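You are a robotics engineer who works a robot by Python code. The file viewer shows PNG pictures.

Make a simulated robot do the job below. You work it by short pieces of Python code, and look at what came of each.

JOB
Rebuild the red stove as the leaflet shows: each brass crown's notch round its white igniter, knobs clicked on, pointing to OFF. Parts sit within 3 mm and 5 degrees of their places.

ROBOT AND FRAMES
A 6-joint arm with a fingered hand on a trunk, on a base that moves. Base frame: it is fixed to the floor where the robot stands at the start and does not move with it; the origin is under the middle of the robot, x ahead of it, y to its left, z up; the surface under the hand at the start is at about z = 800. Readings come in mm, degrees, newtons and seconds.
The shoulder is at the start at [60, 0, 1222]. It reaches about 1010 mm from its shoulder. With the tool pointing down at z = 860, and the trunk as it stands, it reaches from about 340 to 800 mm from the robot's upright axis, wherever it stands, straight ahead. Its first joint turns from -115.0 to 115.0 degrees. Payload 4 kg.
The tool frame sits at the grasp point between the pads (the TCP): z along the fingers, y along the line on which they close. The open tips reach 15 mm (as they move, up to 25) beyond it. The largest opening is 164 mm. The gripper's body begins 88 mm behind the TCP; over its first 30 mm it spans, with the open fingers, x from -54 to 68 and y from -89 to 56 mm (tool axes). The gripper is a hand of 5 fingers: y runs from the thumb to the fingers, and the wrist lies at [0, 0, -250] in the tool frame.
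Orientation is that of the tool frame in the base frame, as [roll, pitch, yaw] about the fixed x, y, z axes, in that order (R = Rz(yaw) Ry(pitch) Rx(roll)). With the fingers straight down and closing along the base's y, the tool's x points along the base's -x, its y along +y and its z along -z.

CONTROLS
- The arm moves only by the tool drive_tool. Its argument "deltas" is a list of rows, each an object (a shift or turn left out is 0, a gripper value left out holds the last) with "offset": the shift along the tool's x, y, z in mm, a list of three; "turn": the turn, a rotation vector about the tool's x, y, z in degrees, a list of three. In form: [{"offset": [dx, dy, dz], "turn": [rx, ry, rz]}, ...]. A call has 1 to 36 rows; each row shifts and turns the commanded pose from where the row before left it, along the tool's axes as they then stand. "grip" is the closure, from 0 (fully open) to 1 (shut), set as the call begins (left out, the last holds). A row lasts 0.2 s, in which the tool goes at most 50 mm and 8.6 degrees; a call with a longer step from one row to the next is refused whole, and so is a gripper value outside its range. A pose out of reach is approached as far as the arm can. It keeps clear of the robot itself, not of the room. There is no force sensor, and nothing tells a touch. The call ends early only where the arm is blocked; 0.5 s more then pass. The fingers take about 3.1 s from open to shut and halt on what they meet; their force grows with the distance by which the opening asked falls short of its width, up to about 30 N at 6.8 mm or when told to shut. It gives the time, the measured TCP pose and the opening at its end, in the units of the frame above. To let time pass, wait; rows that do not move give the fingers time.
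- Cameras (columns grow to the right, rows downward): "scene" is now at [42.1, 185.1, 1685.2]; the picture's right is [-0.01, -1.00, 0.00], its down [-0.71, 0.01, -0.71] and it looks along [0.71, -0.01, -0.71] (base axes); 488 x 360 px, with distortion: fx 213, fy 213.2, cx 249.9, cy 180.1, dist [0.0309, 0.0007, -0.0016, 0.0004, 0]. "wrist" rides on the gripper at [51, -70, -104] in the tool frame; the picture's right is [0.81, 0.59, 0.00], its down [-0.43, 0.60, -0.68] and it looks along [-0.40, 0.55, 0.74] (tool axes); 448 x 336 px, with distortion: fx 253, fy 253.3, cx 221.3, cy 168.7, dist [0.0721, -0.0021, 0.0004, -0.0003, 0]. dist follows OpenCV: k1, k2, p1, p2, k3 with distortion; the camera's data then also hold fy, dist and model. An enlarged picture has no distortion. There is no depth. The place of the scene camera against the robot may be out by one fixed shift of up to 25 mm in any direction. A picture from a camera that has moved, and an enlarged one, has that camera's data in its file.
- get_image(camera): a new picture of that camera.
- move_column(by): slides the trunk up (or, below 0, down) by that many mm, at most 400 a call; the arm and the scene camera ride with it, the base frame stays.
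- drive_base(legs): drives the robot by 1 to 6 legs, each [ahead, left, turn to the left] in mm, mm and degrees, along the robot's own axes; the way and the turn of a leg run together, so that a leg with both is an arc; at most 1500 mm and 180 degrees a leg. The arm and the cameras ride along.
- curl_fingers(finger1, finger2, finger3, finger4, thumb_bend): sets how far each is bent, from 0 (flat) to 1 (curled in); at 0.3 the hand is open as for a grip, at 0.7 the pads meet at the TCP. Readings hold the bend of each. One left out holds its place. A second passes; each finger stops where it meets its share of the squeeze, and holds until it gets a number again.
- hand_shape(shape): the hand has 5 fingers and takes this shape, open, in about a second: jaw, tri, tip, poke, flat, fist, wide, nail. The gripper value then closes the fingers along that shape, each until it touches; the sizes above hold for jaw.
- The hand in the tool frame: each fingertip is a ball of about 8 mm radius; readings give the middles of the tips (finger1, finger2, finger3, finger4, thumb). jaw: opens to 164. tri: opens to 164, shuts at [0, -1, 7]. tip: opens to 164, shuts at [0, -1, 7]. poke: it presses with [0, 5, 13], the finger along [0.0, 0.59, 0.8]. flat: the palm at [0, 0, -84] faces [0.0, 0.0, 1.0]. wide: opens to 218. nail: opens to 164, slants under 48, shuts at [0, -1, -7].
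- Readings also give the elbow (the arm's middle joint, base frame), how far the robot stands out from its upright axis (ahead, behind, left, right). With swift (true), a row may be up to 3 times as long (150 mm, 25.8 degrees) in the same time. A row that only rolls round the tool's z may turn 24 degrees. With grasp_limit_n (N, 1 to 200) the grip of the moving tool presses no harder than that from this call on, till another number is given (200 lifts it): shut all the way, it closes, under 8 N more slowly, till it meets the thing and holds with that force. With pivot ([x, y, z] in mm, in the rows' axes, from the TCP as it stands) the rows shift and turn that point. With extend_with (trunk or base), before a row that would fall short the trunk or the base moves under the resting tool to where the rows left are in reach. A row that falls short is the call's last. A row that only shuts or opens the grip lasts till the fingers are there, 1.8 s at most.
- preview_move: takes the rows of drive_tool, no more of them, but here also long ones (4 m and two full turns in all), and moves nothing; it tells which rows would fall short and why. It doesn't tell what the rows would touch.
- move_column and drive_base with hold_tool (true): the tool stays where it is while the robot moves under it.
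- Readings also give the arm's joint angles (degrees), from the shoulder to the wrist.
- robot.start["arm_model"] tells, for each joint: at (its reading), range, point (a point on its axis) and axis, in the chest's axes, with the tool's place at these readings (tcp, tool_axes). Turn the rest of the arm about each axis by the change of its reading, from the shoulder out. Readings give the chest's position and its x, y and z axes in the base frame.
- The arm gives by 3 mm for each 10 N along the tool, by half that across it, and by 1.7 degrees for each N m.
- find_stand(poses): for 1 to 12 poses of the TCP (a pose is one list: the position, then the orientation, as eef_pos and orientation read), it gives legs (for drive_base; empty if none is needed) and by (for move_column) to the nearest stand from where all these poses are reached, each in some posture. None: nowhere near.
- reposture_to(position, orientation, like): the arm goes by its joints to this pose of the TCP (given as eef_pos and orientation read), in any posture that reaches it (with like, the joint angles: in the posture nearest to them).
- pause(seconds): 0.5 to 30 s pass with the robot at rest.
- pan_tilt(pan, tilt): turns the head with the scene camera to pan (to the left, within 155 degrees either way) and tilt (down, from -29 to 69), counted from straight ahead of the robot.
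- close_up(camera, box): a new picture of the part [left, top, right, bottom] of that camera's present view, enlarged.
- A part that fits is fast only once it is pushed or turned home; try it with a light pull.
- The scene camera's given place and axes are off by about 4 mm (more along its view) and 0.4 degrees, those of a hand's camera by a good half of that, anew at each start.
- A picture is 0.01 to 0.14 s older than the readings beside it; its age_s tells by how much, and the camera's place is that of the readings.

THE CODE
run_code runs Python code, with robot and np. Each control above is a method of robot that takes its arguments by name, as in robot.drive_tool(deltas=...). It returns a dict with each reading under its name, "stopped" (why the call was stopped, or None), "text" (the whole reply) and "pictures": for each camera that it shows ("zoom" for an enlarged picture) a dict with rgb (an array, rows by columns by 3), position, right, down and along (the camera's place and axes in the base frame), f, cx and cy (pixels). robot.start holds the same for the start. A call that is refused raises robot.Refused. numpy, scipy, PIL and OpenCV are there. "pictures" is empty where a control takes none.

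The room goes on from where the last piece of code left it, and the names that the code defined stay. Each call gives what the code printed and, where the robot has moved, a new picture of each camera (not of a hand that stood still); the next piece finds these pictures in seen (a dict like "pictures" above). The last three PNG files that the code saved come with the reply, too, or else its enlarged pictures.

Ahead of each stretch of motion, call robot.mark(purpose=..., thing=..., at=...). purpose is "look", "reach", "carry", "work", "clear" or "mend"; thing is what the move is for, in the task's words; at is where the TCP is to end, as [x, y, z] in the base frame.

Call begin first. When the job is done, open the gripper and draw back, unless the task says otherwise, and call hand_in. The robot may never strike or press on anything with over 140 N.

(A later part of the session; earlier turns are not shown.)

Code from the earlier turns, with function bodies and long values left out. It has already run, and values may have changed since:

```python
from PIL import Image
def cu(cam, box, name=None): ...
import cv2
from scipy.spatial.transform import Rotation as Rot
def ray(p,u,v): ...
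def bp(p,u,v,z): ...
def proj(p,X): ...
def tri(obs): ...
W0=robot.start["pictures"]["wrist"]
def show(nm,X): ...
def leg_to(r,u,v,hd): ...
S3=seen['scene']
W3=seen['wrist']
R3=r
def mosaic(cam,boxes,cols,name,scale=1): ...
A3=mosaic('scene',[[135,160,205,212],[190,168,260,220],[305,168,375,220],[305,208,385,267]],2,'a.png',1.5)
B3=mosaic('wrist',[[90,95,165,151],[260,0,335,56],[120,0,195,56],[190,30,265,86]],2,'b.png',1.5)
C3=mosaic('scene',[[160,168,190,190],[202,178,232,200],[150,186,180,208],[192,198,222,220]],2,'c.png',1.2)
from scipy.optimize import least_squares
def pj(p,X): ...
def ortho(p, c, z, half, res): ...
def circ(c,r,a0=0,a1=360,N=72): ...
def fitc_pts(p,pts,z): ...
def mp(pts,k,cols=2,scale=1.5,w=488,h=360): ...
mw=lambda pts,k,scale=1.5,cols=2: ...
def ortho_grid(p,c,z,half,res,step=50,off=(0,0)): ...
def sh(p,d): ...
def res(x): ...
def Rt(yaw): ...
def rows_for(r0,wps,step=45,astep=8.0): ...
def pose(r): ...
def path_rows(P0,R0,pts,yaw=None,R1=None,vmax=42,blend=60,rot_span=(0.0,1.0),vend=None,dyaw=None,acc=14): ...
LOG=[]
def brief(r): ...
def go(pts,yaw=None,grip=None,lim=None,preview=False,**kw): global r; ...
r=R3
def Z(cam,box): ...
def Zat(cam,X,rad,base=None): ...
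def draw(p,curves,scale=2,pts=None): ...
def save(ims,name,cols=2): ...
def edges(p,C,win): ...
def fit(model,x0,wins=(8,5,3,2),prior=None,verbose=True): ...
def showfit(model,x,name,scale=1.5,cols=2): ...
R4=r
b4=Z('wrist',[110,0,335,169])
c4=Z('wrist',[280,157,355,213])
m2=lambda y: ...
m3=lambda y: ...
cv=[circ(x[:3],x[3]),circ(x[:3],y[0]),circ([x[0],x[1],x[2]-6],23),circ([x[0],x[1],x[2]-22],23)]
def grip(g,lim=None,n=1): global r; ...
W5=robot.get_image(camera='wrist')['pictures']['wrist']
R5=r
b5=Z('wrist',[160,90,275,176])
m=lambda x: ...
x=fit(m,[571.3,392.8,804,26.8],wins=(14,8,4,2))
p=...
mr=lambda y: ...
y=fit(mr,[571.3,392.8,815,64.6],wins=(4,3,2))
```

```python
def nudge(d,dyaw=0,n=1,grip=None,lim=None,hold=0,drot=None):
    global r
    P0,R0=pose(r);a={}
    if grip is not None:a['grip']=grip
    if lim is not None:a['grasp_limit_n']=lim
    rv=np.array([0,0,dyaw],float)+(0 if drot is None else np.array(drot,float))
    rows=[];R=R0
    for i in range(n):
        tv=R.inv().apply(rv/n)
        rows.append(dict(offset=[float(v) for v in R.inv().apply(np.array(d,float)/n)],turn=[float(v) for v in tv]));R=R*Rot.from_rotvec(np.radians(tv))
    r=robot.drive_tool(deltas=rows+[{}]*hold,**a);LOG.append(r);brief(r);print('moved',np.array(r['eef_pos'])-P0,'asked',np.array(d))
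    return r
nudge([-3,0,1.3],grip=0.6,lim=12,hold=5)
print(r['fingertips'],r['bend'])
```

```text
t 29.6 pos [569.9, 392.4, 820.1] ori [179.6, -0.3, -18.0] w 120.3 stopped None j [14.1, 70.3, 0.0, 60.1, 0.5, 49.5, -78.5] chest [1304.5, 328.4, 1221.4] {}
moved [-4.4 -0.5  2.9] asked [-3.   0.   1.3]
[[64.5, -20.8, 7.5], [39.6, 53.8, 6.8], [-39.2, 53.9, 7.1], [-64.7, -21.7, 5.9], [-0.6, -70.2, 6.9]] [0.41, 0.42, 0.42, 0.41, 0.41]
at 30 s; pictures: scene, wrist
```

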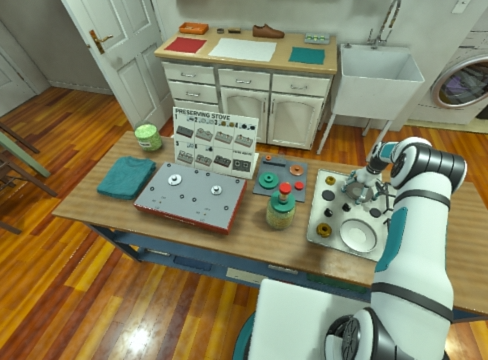

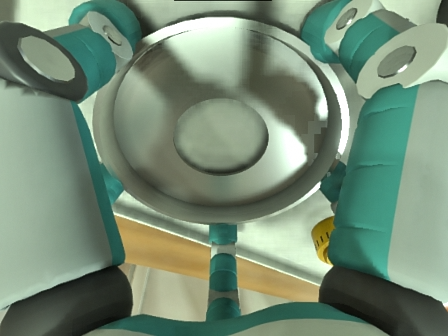

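```python
D=np.array([9,-18,-16.])
print('check crownS',fitc_pts(sh(A3[2],D),mp([(253,651),(275,633),(304,656),(283,674)],2),825))
print('check crownL',fitc_pts(sh(A3[3],D),mp([(893,727),(915,708),(943,736),(922,754)],3),825))
print('check bowlS',fitc_pts(sh(A3[2],D),mp([(497,781),(541,746),(617,803),(573,839)],2),804))
print('bowlL',fitc_pts(sh(A3[3],D),mp([(1135,770),(1190,720),(1289,808),(1237,858)],3),804))
for z in (850,856,862):
    print('baseS',fitc_pts(sh(C3[1],D),mp([(759,237),(880,141),(979,220),(860,317)],1,scale=1.2),z))
J=Z('scene',[215,160,325,241])
Image.fromarray(cv2.resize(J['rgb'],None,fx=2.5,fy=2.5,interpolation=cv2.INTER_CUBIC)).save('a.png')
for z in (1000,1020,1040): print('jar top',z,bp(sh(S3,D),285.5,187,z))
print('jar base',bp(sh(S3,D),280,219,800))
for z in (980,1010,1040): print('leaflet top',z,bp(sh(S3,D),173.5,107,z),bp(sh(S3,D),259,118.5,z))
print('leaflet bottom',bp(sh(S3,D),251,179,802))
```

```text
check crownS (array([555.84, 258.13, 825.  ]), np.float64(12.25), 0.3)
check crownL (array([836.34, 264.68, 825.  ]), np.float64(11.32), 0.09)
check bowlS (array([576.54, 394.45, 804.  ]), np.float64(26.65), 0.22)
bowlL (array([806.7 , 400.06, 804.  ]), np.float64(33.83), 0.15)
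baseS (array([ 824.24, -238.21,  850.  ]), np.float64(26.1), 0.19)
baseS (array([ 827.86, -235.68,  856.  ]), np.float64(25.9), 0.19)
baseS (array([ 831.48, -233.14,  862.  ]), np.float64(25.71), 0.19)
jar top 1000 [ 813.74   67.44 1000.  ]
jar top 1020 [ 828.88   68.53 1020.  ]
jar top 1040 [ 844.02   69.62 1040.  ]
jar base [843.12  76.6  800.  ]
leaflet top 980 [ 481.91 -640.33  980.  ] [ 417.09 -170.75  980.  ]
leaflet top 1010 [ 518.65 -607.42 1010.  ] [ 456.69 -158.62 1010.  ]
leaflet top 1040 [ 555.38 -574.5  1040.  ] [ 496.29 -146.5  1040.  ]
leaflet bottom [ 674.62 -121.52  802.  ]
at 30 s; pictures: a.png
```

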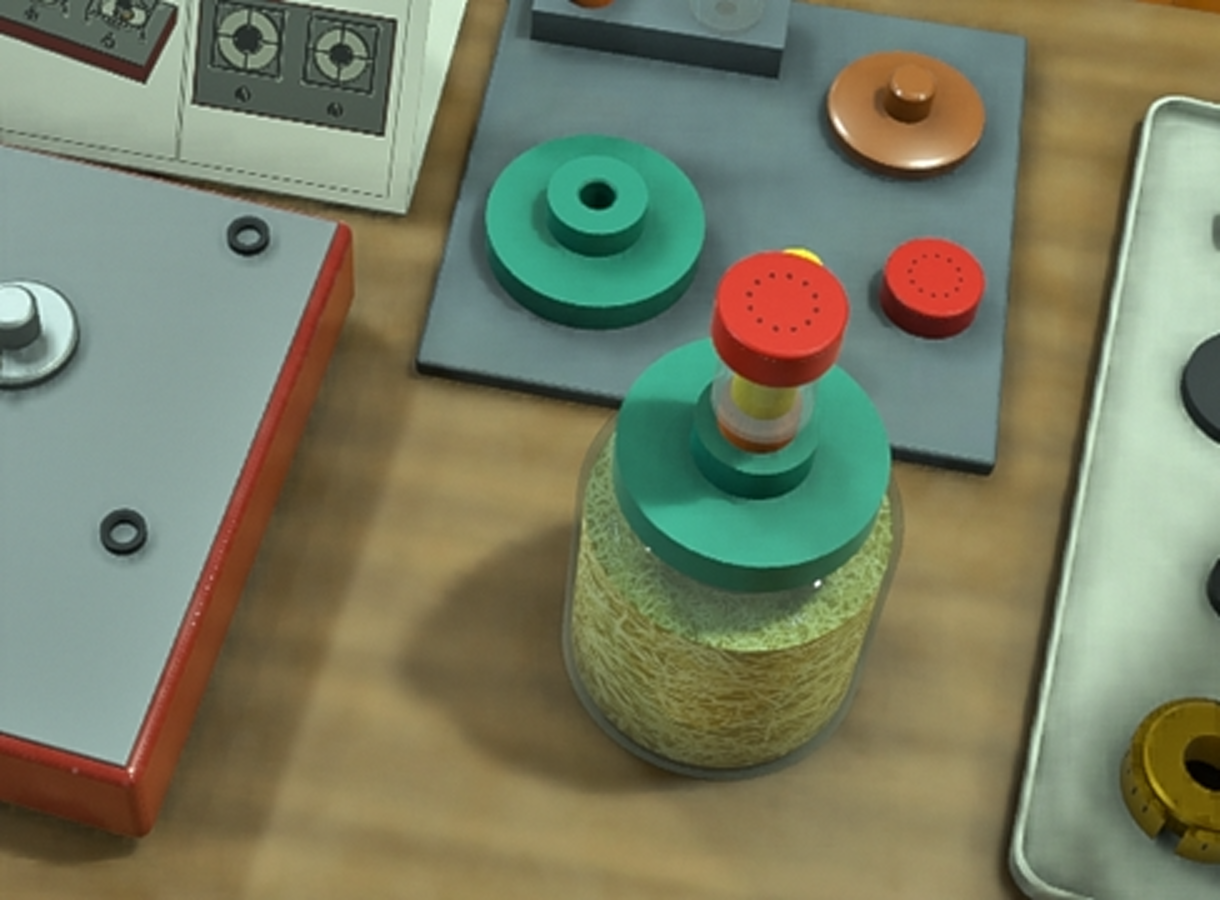

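```python
robot.mark(purpose="carry", thing="small drip bowl", at=[829,-192,940])
go([[570,392,930],[650,200,1075],[790,-90,1075],[829,-192,940]],yaw=30,blend=90,rot_span=(0.08,0.95))
print(r['fingertips'])
```

```text
t 35.2 pos [829.3, -193.5, 934.6] ori [-179.5, -0.4, 30.0] w 119.4 stopped None j [-43.2, 54.8, 0.0, 71.1, -0.4, 54.3, -68.8] chest [1304.1, 325.7, 1221.4] {}
["joints allow a turn about the tool's z of: [240.0, -100.0]"]
[[64.2, -21.0, 7.3], [39.0, 54.2, 7.4], [-39.2, 53.9, 7.1], [-64.4, -21.3, 5.9], [-0.6, -70.2, 6.9]]
at 35 s; pictures: scene, wrist
```

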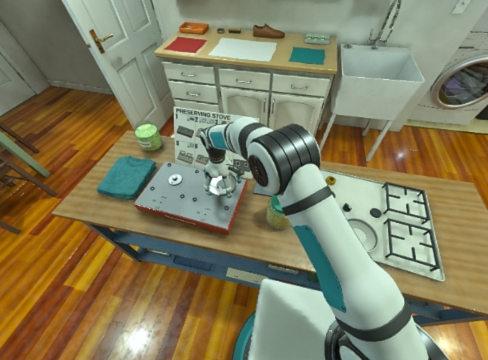

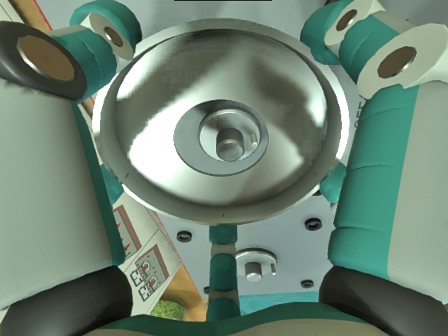

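```python
import re,ast
def cmd_pose():
    A=[];B=[];ft=np.array(r['fingertips'])
    for off in ([0.3,0.2,0.1],[900.5,0.7,0.4],[-900.2,0.4,0.8],[0.6,900.1,0.3],[0.9,-900.6,0.6],[0.1,0.9,-300.9]):
        tx=robot.preview_move(deltas=[dict(offset=off)])['text']
        q=np.array(ast.literal_eval(re.search(r'base frame\): (\[\[.*\]\])',tx).group(1)))
        A.append(ft+off);B.append(q)
    A=np.vstack(A);B=np.vstack(B);R,_=Rot.align_vectors(B-B.mean(0),A-A.mean(0));P=B.mean(0)-R.apply(A.mean(0))
    return P,R
import time
t0=time.time();Pc,Rc=cmd_pose();print(Pc,Rc.as_euler('xyz',degrees=True),r['eef_pos'],r['orientation'],time.time()-t0)
R6=r;W6=seen['wrist']
h6=Z('wrist',[168,95,276,176]);l6=Z('wrist',[215,232,290,288]);g6a=Z('wrist',[150,205,225,261]);g6b=Z('wrist',[265,200,340,256]);s6=Z('scene',[190,155,255,203])
save([draw(p,[],2) for p in (h6,l6,s6,g6b)],'a.png')
```

```text
[ 829.16 -192.1   934.9 ] [-179.63   -0.06   29.92] [829.3, -193.5, 934.6] [-179.5, -0.4, 30.0] 1.404771327972412
at 35 s; pictures: scene, wrist, a.png
```

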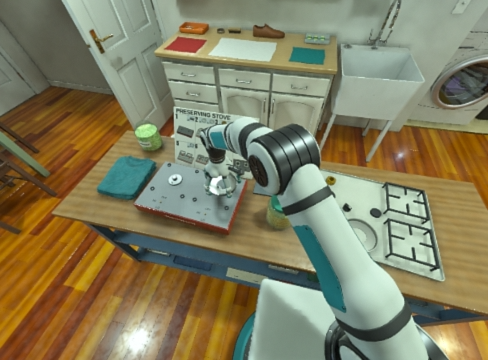

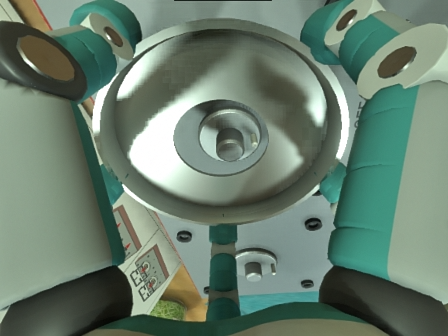

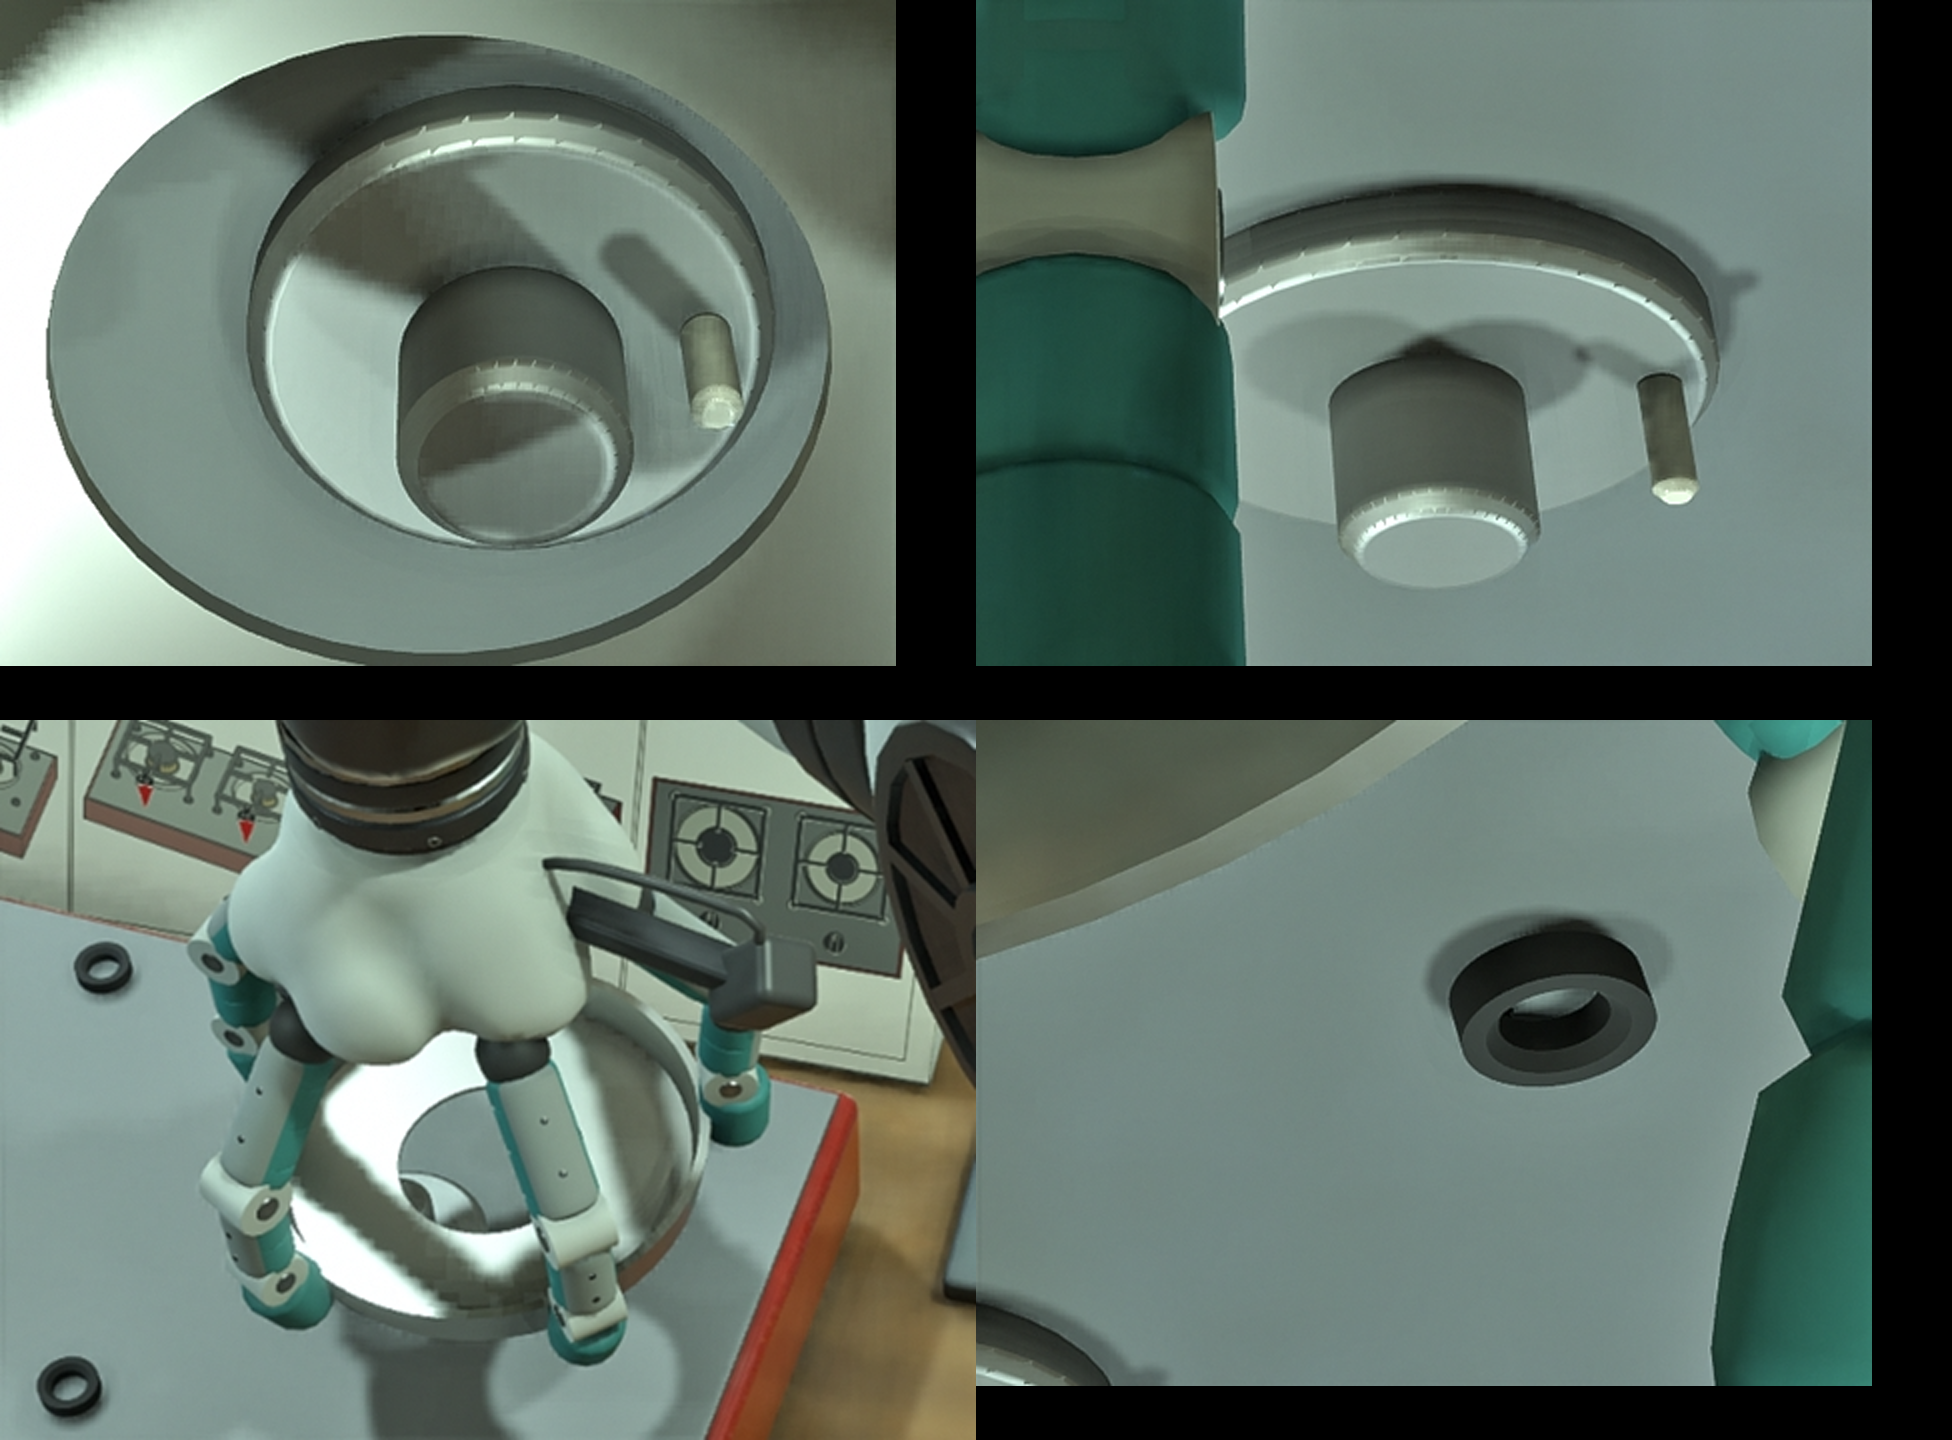

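```python
def pts2(pts,ox=0,oy=0,s=2): return [((u-ox+.5)/s-.5,(v-oy+.5)/s-.5) for u,v in pts]
P,R=pose(r)
def circT(P,R,c,rad,a0=0,a1=360,N=72): return R.apply(circ(c,rad,a0,a1,N))+P
mh=lambda x:[(h6,circT(P,R,x[:3],27.0)),(W6,circT(P,R,[x[0],x[1],x[2]-12.3],64.07))]
xh=fit(mh,[0,0,15],wins=(12,8,4,2))
xh2=fit(lambda x:[(h6,circT(P,R,x[:3],27.0))],xh,wins=(4,2))
for z in (845,850,855,860):
    a=fitc_pts(h6,pts2([(252,280),(330,155),(510,86),(690,150),(765,265)]),z)
    b=fitc_pts(l6,pts2([(1225,232),(1330,195),(1460,182),(1600,207),(1700,280)],976),z)
    c=fitc_pts(g6b,pts2([(1464,1045),(1580,974),(1657,1018),(1535,1086)],976,720),z+6)
    print(z,a,b,c,np.linalg.norm(a[0]-b[0]))
    a=fitc_pts(sh(C3[1],D),mp([(759,237),(880,141),(979,220),(860,317)],1,scale=1.2),z+4)
    b=fitc_pts(sh(C3[0],D),mp([(155,245),(330,122),(429,200),(255,333)],0,scale=1.2),z+4)
    print('   scene',a,b,np.linalg.norm(a[0]-b[0]))
showfit(mh,xh,'a.png',2)
```

```text
fit [-1.78, 1.9, 15.14] n 110 inl 68 med 0.53
fit [-1.67, 1.73, 14.95] n 47 inl 41 med 0.18
845 (array([ 831.61, -242.7 ,  845.  ]), np.float64(28.73), 0.21) (array([ 847.48, -472.13,  845.  ]), np.float64(35.62), 0.08) (array([ 924.64, -385.58,  851.  ]), np.float64(9.85), 0.03) 229.9868443440408
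   scene (array([ 823.64, -238.64,  849.  ]), np.float64(26.13), 0.19) (array([ 837.38, -451.73,  849.  ]), np.float64(33.46), 0.04) 213.5342438194514
850 (array([ 831.78, -239.28,  850.  ]), np.float64(27.99), 0.2) (array([ 847.23, -462.82,  850.  ]), np.float64(34.7), 0.08) (array([ 922.34, -378.27,  856.  ]), np.float64(9.59), 0.03) 224.06850043400766
   scene (array([ 826.65, -236.52,  854.  ]), np.float64(25.97), 0.19) (array([ 840.31, -448.3 ,  854.  ]), np.float64(33.26), 0.04) 212.21401231322255
855 (array([ 831.94, -235.87,  855.  ]), np.float64(27.25), 0.2) (array([ 846.99, -453.5 ,  855.  ]), np.float64(33.79), 0.07) (array([ 920.04, -370.95,  861.  ]), np.float64(9.32), 0.03) 218.1501565239812
   scene (array([ 829.67, -234.41,  859.  ]), np.float64(25.81), 0.19) (array([ 843.24, -444.87,  859.  ]), np.float64(33.05), 0.04) 210.89378080697486
860 (array([ 832.1 , -232.46,  860.  ]), np.float64(26.51), 0.19) (array([ 846.74, -444.18,  860.  ]), np.float64(32.87), 0.07) (array([ 917.73, -363.64,  866.  ]), np.float64(9.06), 0.03) 212.23181261401143
   scene (array([ 832.69, -232.3 ,  864.  ]), np.float64(25.65), 0.19) (array([ 846.18, -441.44,  864.  ]), np.float64(32.84), 0.04) 209.57354930073382
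at 35 s; pictures: a.png
```

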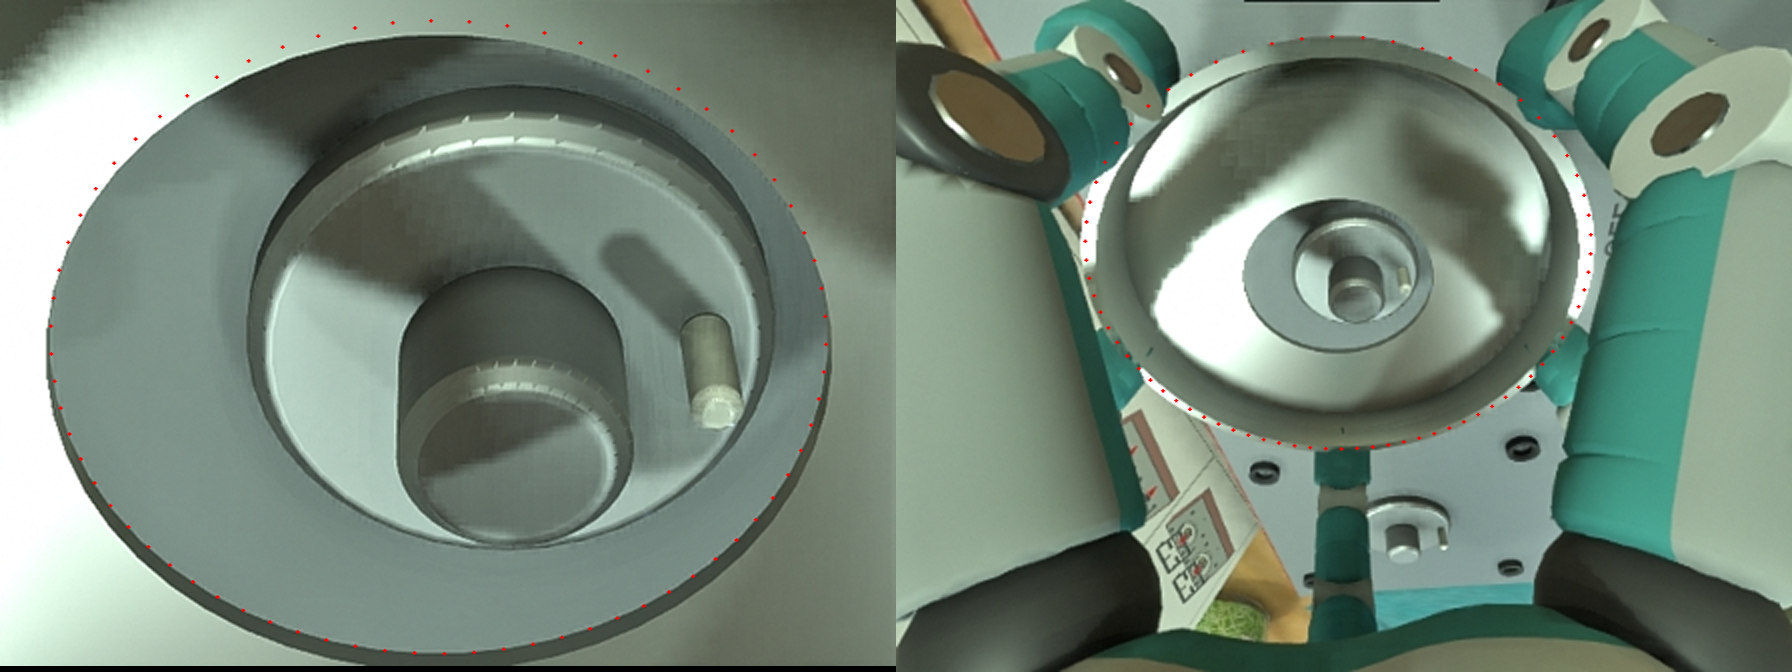

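```python
def inT(p,r):
    P,R=pose(r);q={k:v for k,v in p.items() if k!='_g'}
    q['position']=R.inv().apply(np.array(p['position'])-P)
    for k in('right','down','along'):q[k]=R.inv().apply(p[k])
    return q
hT=inT(h6,R6)
for z in (12,13,14,15): print(fitc_pts(hT,pts2([(440,35),(47,345),(831,345),(200,97),(690,100),(250,629),(640,620)]),z))
def go(pts,yaw=None,grip=None,lim=None,preview=False,hold=0,ext=None,**kw):
    global r
    P0,R0=cmd_pose();rows=path_rows(P0,R0,pts,yaw=yaw,**kw)+[{}]*hold
    if preview: print(len(rows),robot.preview_move(deltas=rows[:36])['text']);return
    assert len(rows)<=36,len(rows)
    a={}
    if grip is not None:a['grip']=grip
    if lim is not None:a['grasp_limit_n']=lim
    if ext is not None:a['extend_with']=ext
    r=robot.drive_tool(deltas=rows,**a);LOG.append(r);brief(r)
    print('err',np.array(r['eef_pos'])-np.array(pts[-1]),'rows',len(rows))
    extra=[l for l in r['text'].split('\n') if not any(l.startswith(k) for k in list(R3.keys())+['joints allow'])]
    if extra: print(extra)
    return r
off=Rt(30).apply([-1.3,1.2,0]);tg=np.array([832.1,-231.3,902])-off;print(tg)
robot.mark(purpose="carry", thing="small drip bowl", at=tg.tolist())
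go([tg+[0,0,12],tg],yaw=30,vmax=25,blend=15)
R7=r;h7=Z('wrist',[164,92,280,179]);s7=Z('scene',[185,160,250,208])
save([draw(p,[],2) for p in (h7,s7)],'a.png')
```

```text
(array([-1.01,  0.94, 12.  ]), np.float64(26.68), 0.17)
(array([-1.45,  1.55, 13.  ]), np.float64(26.91), 0.17)
(array([-1.89,  2.15, 14.  ]), np.float64(27.15), 0.18)
(array([-2.33,  2.75, 15.  ]), np.float64(27.38), 0.18)
[ 832.63 -229.61  902.  ]
t 36.5 pos [833.8, -230.2, 902.9] ori [-179.9, -0.3, 30.0] w 119.4 stopped None j [-45.2, 62.5, 0.0, 61.6, 0.1, 56.0, -67.1] chest [1304.1, 325.5, 1221.4] {}
err [ 1.17 -0.59  0.9 ] rows 4
at 36 s; pictures: scene, wrist, a.png
```

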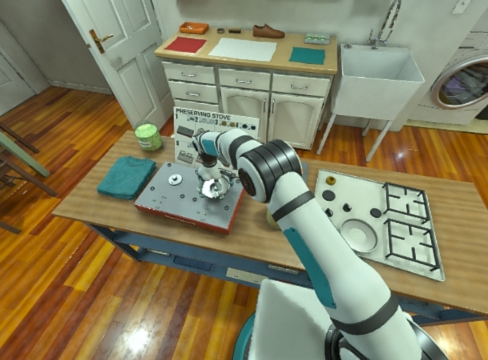

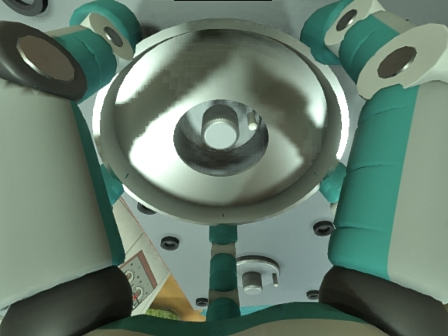

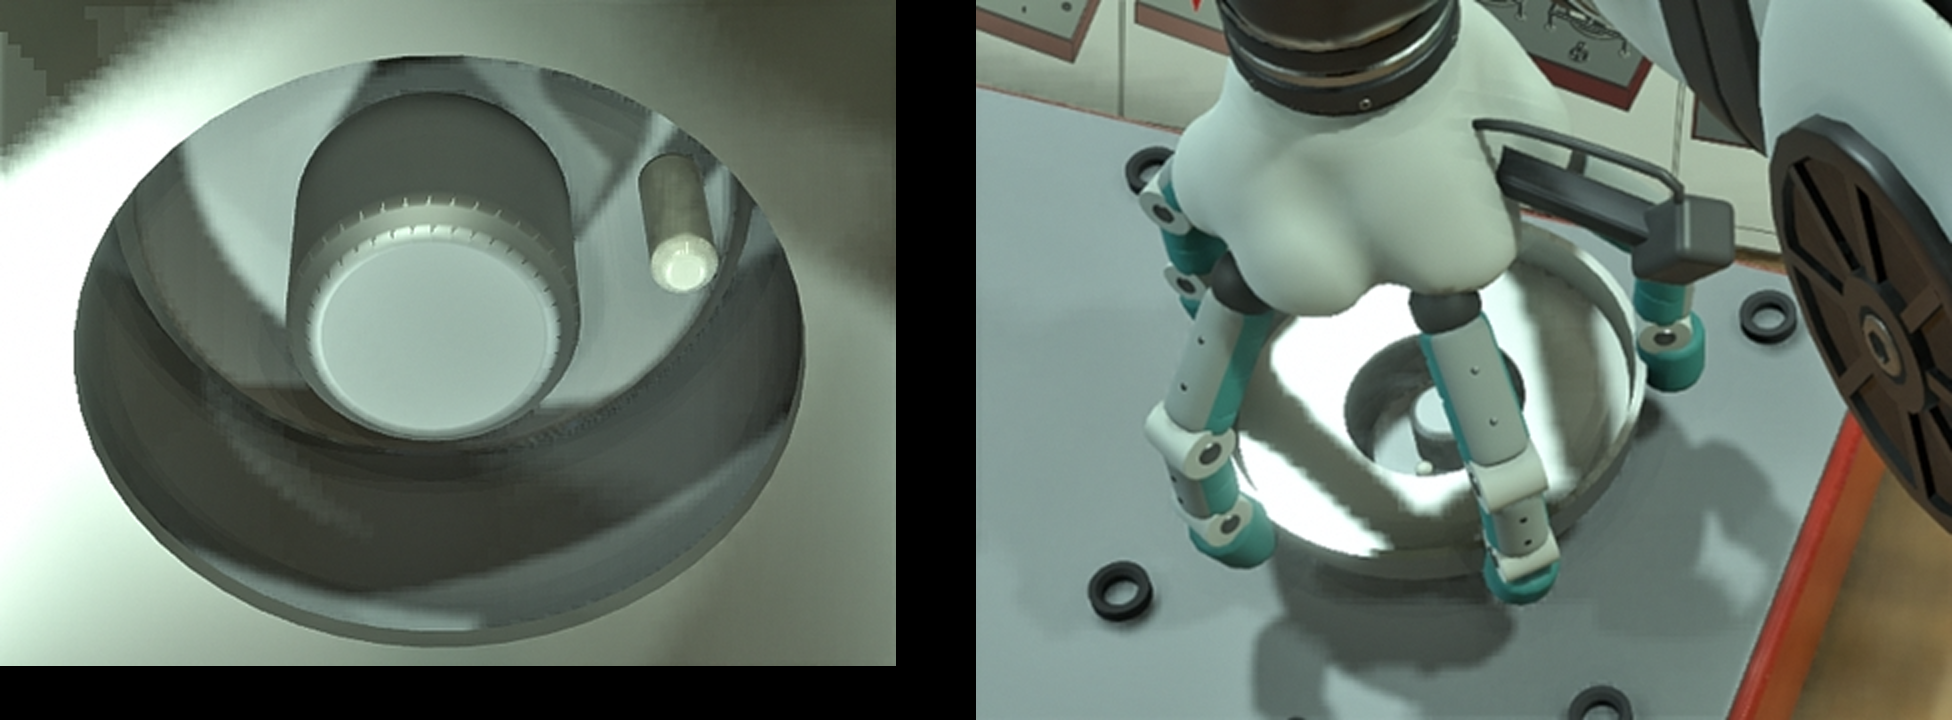

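```python
W7=seen['wrist']
l7=Z('wrist',[215,244,290,300]);g7a=Z('wrist',[130,212,205,268]);g7b=Z('wrist',[280,202,355,258])
# grommet top outer circles
def grom(p,uv,z=867): return bp(p,uv[0],uv[1],z)
mg=lambda x:[(g6b,circ(x[:3],x[3])),(g7b,circ(x[:3],x[3]))]
a=fitc_pts(g6b,pts2([(1464,1045),(1580,974),(1657,1018),(1535,1086)],976,720),867)
xg=fit(mg,[*a[0],a[1]],wins=(10,6,3,2))
# spigot base (near arc) in both views + base rim
ms=lambda x:[(h6,circ(x[:3],x[3],20,160,40)),(h7,circ(x[:3],x[3],20,160,40))]
for z in (865,867,869):
    print(fitc_pts(h6,pts2([(401,345),(440,290),(510,266),(580,286),(622,340)]),z),fitc_pts(h7,pts2([(298,195),(345,122),(430,91),(520,122),(568,190)]),z))
ml=lambda x:[(l6,circ(x[:3],x[3],30,150,40)),(l7,circ(x[:3],x[3],30,150,40))]
save([draw(g6b,[circ(xg[:3],xg[3])]),draw(g7b,[circ(xg[:3],xg[3])]),draw(l7,[]),draw(g7a,[])],'a.png')
```

```text
fit [919.59, -371.09, 861.07, 9.56] n 130 inl 96 med 0.39
(array([ 832.15, -233.85,  865.  ]), np.float64(11.37), 0.07) (array([ 831.08, -232.54,  865.  ]), np.float64(11.38), 0.11)
(array([ 832.22, -232.43,  867.  ]), np.float64(11.24), 0.07) (array([ 831.21, -231.31,  867.  ]), np.float64(11.22), 0.1)
(array([ 832.28, -231.01,  869.  ]), np.float64(11.11), 0.07) (array([ 831.35, -230.08,  869.  ]), np.float64(11.06), 0.1)
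at 36 s; pictures: a.png
```

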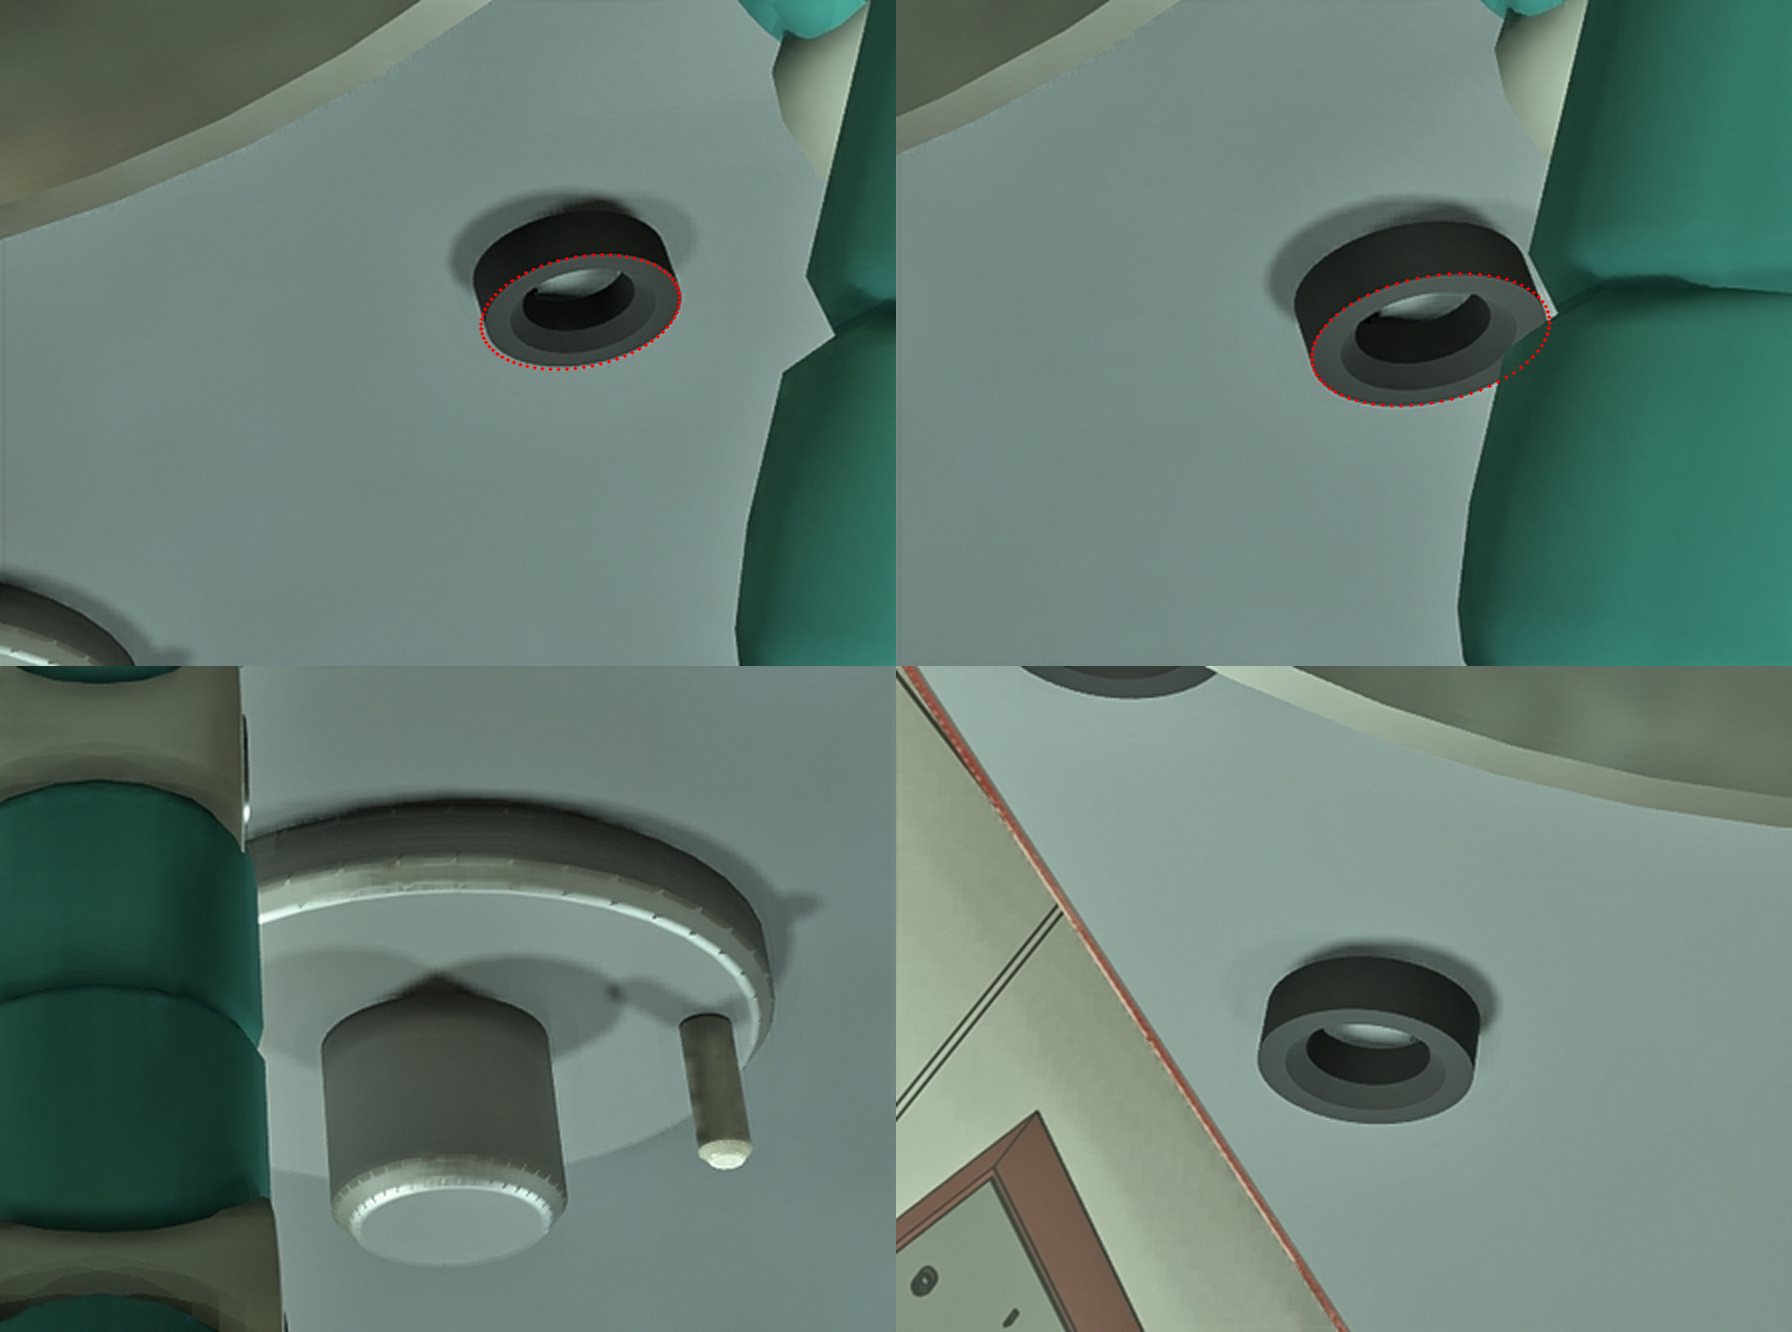

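```python
tg=np.array([831.4,-230.0,889])-off
robot.mark(purpose="carry", thing="small drip bowl", at=[831.9,-228.3,879])
go([tg-[0.8,-0.4,0.5]],yaw=30,vmax=12,acc=8)
R8=r;h8=Z('wrist',[164,92,280,179]);s8=Z('scene',[185,160,250,208])
for z in (865,867,869,871):
    print(fitc_pts(h7,pts2([(298,195),(345,122),(430,91),(520,122),(568,190)]),z))
P,R=pose(r);print('hole centre',P+R.apply([-1.4,1.4,12.8]))
save([draw(p,[],2) for p in (h8,s8)],'a.png')
```

```text
t 37.4 pos [832.0, -229.0, 888.5] ori [180.0, -0.3, 30.0] w 119.4 stopped None j [-45.0, 63.8, 0.0, 61.3, 0.2, 54.9, -67.3] chest [1304.0, 325.5, 1221.4] {}
err [ 0.87 -1.09  0.  ] rows 3
(array([ 831.08, -232.54,  865.  ]), np.float64(11.38), 0.11)
(array([ 831.21, -231.31,  867.  ]), np.float64(11.22), 0.1)
(array([ 831.35, -230.08,  869.  ]), np.float64(11.06), 0.1)
(array([ 831.48, -228.85,  871.  ]), np.float64(10.89), 0.1)
hole centre [ 831.55 -230.88  875.69]
at 37 s; pictures: scene, wrist, a.png
```

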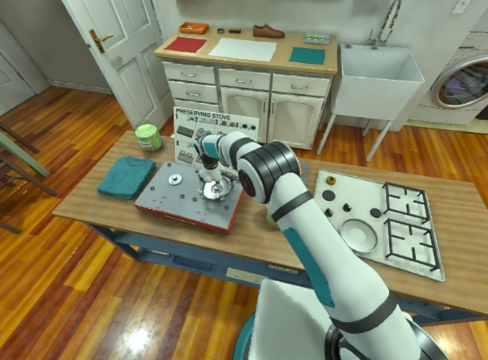

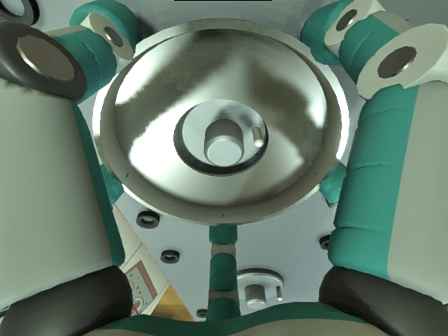

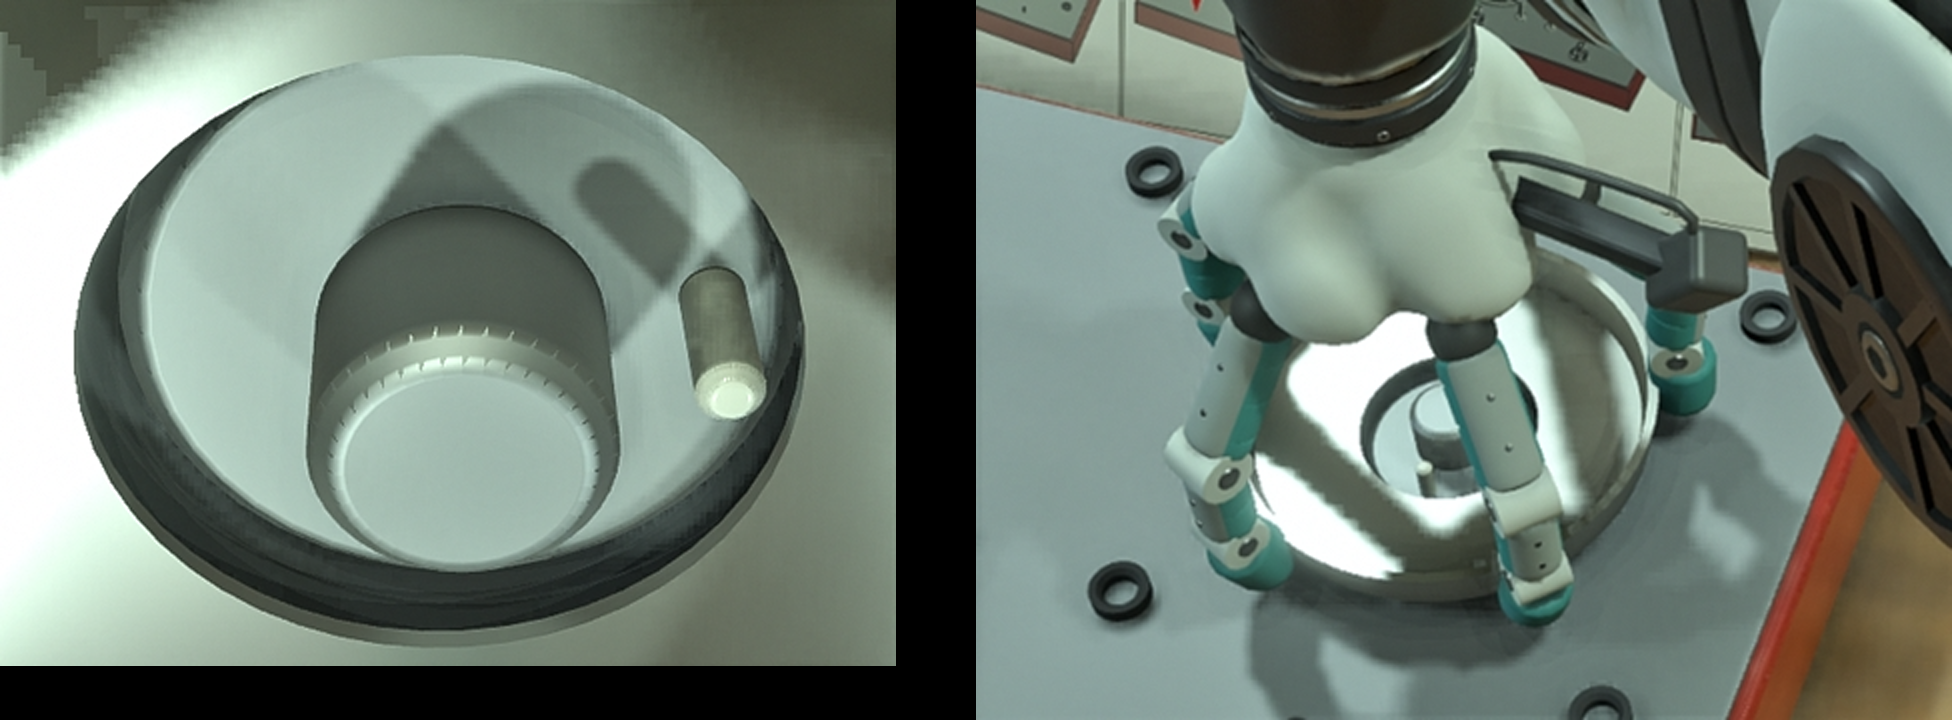

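```python
hc=P+R.apply([-1.4,1.4,12.8])
def fitshift(p,pts,c,rad):
    # shift across the view so that the circle matches the points
    def f(d):
        dd=d[0]*np.array(p['right'])+d[1]*np.array(p['down'])
        return [np.linalg.norm(bp(sh(p,D+dd),u,v,c[2])[:2]-c[:2])-rad for u,v in pts]
    s=least_squares(f,[0,0]);print('res',s.fun);return D+s.x[0]*np.array(p['right'])+s.x[1]*np.array(p['down'])
Dl=fitshift(s8,pts2([(1360,428),(1378,384),(1425,357),(1537,415),(1385,483),(1440,498)],976),hc,26.9);print(Dl)
X,e=tri([(h8,*pts2([(733,398)])[0]),(sh(s8,Dl),*pts2([(1423.5,466)],976)[0])]);print('igniter tip',X,e)
for z in (865,867,869,871):
    print(fitc_pts(h8,pts2([(319,305),(365,238),(458,204),(550,236),(603,300)]),z), bp(h8,*pts2([(714,294)])[0],z))
for z in (860,862,864,866,868,870): print(z,bp(sh(s8,Dl),*pts2([(1120,586)],976)[0],z),bp(sh(s8,Dl),*pts2([(1154,168)],976)[0],z),bp(g7b,*pts2([(1431,340)],896)[0],z),bp(g7a,*pts2([(1366,1066)],896,666)[0],z))
W8=seen['wrist'];print(bp(W8,147,222,868),bp(W8,147,222,864))
```

```text
res [-0.57  0.29  0.09 -0.11  0.3   0.02]
[  7.33 -16.41 -15.2 ]
igniter tip [ 851.1  -228.91  881.16] [0.16, 0.16]
(array([ 831.35, -232.6 ,  865.  ]), np.float64(11.42), 0.18) [ 851.41 -231.14  865.  ]
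(array([ 831.46, -231.21,  867.  ]), np.float64(11.24), 0.17) [ 851.21 -229.77  867.  ]
(array([ 831.57, -229.81,  869.  ]), np.float64(11.06), 0.17) [ 851.01 -228.4   869.  ]
(array([ 831.68, -228.42,  871.  ]), np.float64(10.88), 0.17) [ 850.81 -227.04  871.  ]
860 [ 908.63 -303.19  860.  ] [ 761.3  -372.26  860.  ] [ 920.29 -372.63  860.  ] [ 760.54 -383.17  860.  ]
862 [ 909.64 -302.18  862.  ] [ 762.67 -371.07  862.  ] [ 919.19 -369.53  862.  ] [ 761.63 -379.92  862.  ]
864 [ 910.64 -301.16  864.  ] [ 764.05 -369.89  864.  ] [ 918.1  -366.42  864.  ] [ 762.72 -376.67  864.  ]
866 [ 911.65 -300.15  866.  ] [ 765.42 -368.7   866.  ] [ 917.   -363.32  866.  ] [ 763.82 -373.43  866.  ]
868 [ 912.65 -299.14  868.  ] [ 766.8  -367.51  868.  ] [ 915.91 -360.22  868.  ] [ 764.91 -370.18  868.  ]
870 [ 913.66 -298.12  870.  ] [ 768.17 -366.33  870.  ] [ 914.81 -357.11  870.  ] [ 766.   -366.93  870.  ]
[ 761.2  -308.87  868.  ] [ 758.72 -314.16  864.  ]
at 37 s; pictures: none, as the robot has not moved
```

```python
hp=pts2([(450,55),(74,350),(804,350),(200,125),(700,140),(250,606),(640,600),(440,646)])
for z in (874.5,875.5,876.5): print(fitc_pts(h8,hp,z))
for p,rr in ((h6,R6),(h7,R7),(h8,R8),(b5,R5),(b4,R4)):
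    q=inT(p,rr);print(q['position'],q['along'],q['right'])
rr=robot.get_image(camera='wrist');print(rr['text'])
```

```text
(array([ 829.84, -230.88,  874.5 ]), np.float64(27.26), 0.11)
(array([ 829.91, -230.14,  875.5 ]), np.float64(27.03), 0.11)
(array([ 829.98, -229.4 ,  876.5 ]), np.float64(26.8), 0.11)
[  49.88  -68.83 -103.76] [-0.4   0.55  0.74] [0.81 0.59 0.  ]
[  48.32  -69.94 -102.83] [-0.4   0.55  0.73] [ 0.81  0.59 -0.  ]
[  48.88  -70.71 -104.15] [-0.4   0.55  0.74] [ 0.81  0.59 -0.  ]
[  50.54  -68.83 -103.97] [-0.4   0.55  0.74] [ 0.81  0.59 -0.  ]
[  51.17  -69.53 -101.95] [-0.4   0.55  0.73] [0.81 0.59 0.  ]
taken
at 37 s; pictures: none, as the robot has not moved
```

```python
qs=[inT(W0,robot.start),inT(W3,R3)]
CP=np.mean([q['position'] for q in qs],0);CR=Rot.from_matrix([np.array([q['right'],q['down'],q['along']]).T for q in qs]).mean();print(CP,CR.as_matrix().T)
def tpose(p):
    R=Rot.from_matrix(np.array([p['right'],p['down'],p['along']]).T)*CR.inv();return np.array(p['position'])-R.apply(CP),R
def now():
    p=robot.get_image(camera='wrist')['pictures']['wrist'];return tpose(p)
def inT(p,_=None):
    P,R=tpose(p);q={k:v for k,v in p.items() if k!='_g'}
    q['position']=R.inv().apply(np.array(p['position'])-P)
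    for k in('right','down','along'):q[k]=R.inv().apply(p[k])
    return q
for p in (b4,b5,h6,h7,h8):
    P,R=tpose(p);print(P,R.as_euler('xyz',degrees=True))
Pc,Rc=cmd_pose();print('cmd',Pc,Rc.as_euler('xyz',degrees=True))
print(fitc_pts(inT(h8),hp,12.8))
def nudge(d,dyaw=0,n=1,grip=None,lim=None,hold=0,drot=None,offs=None):
    global r
    P0,R0=now();a={}
    if grip is not None:a['grip']=grip
    if lim is not None:a['grasp_limit_n']=lim
    rv=np.array([0,0,dyaw],float)+(0 if drot is None else np.array(drot,float))
    rows=[];R=R0
    ds=[np.array(d,float)/n]*n if offs is None else [np.array(o,float) for o in offs]
    for i,dd in enumerate(ds):
        tv=R.inv().apply(rv/len(ds))
        rows.append(dict(offset=[float(v) for v in R.inv().apply(dd)],turn=[float(v) for v in tv]));R=R*Rot.from_rotvec(np.radians(tv))
    r=robot.drive_tool(deltas=rows+[{}]*hold,**a);LOG.append(r);brief(r)
    P1,R1=now();print('settled',P1,R1.as_euler('xyz',degrees=True),'moved',P1-P0,'asked',np.sum(ds,0))
    return r
robot.mark(purpose="carry", thing="small drip bowl", at=[831.9,-229,877.5])
nudge(None,offs=[[1.6,0,-1],[0,0,-2.5],[0,0,-3],[0,0,-2.5],[0,0,-1.5]])
h9=Z('wrist',[164,92,280,179]);s9=Z('scene',[185,160,250,208])
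save([draw(p,[],2) for p in (h9,s9)],'a.png')
```

```text
[  51.51  -69.83 -103.61] [[ 0.81  0.59  0.  ]
 [-0.43  0.6  -0.68]
 [-0.4   0.55  0.74]]
[574.62 395.17 886.37] [-179.99    0.22  -17.94]
[572.88 392.04 817.78] [179.66  -0.14 -18.  ]
[ 828.61 -195.47  934.95] [-179.61   -0.31   30.18]
[ 831.3  -232.14  902.44] [179.86  -0.26  30.1 ]
[ 829.67 -229.69  889.09] [179.92  -0.33  30.19]
cmd [ 831.39 -228.01  888.34] [-179.99    0.04   30.  ]
(array([ 0.22,  0.02, 12.8 ]), np.float64(26.87), 0.11)
t 38.8 pos [832.7, -229.5, 881.1] ori [179.8, -0.1, 29.9] w 119.5 stopped None j [-45.0, 64.6, 0.0, 61.2, 0.4, 54.1, -67.4] chest [1305.2, 325.4, 1221.2] {}
settled [ 831.33 -229.91  881.72] [179.57  -0.01  30.08] moved [ 1.66 -0.23 -7.38] asked [  1.6   0.  -10.5]
at 39 s; pictures: scene, wrist, a.png
```

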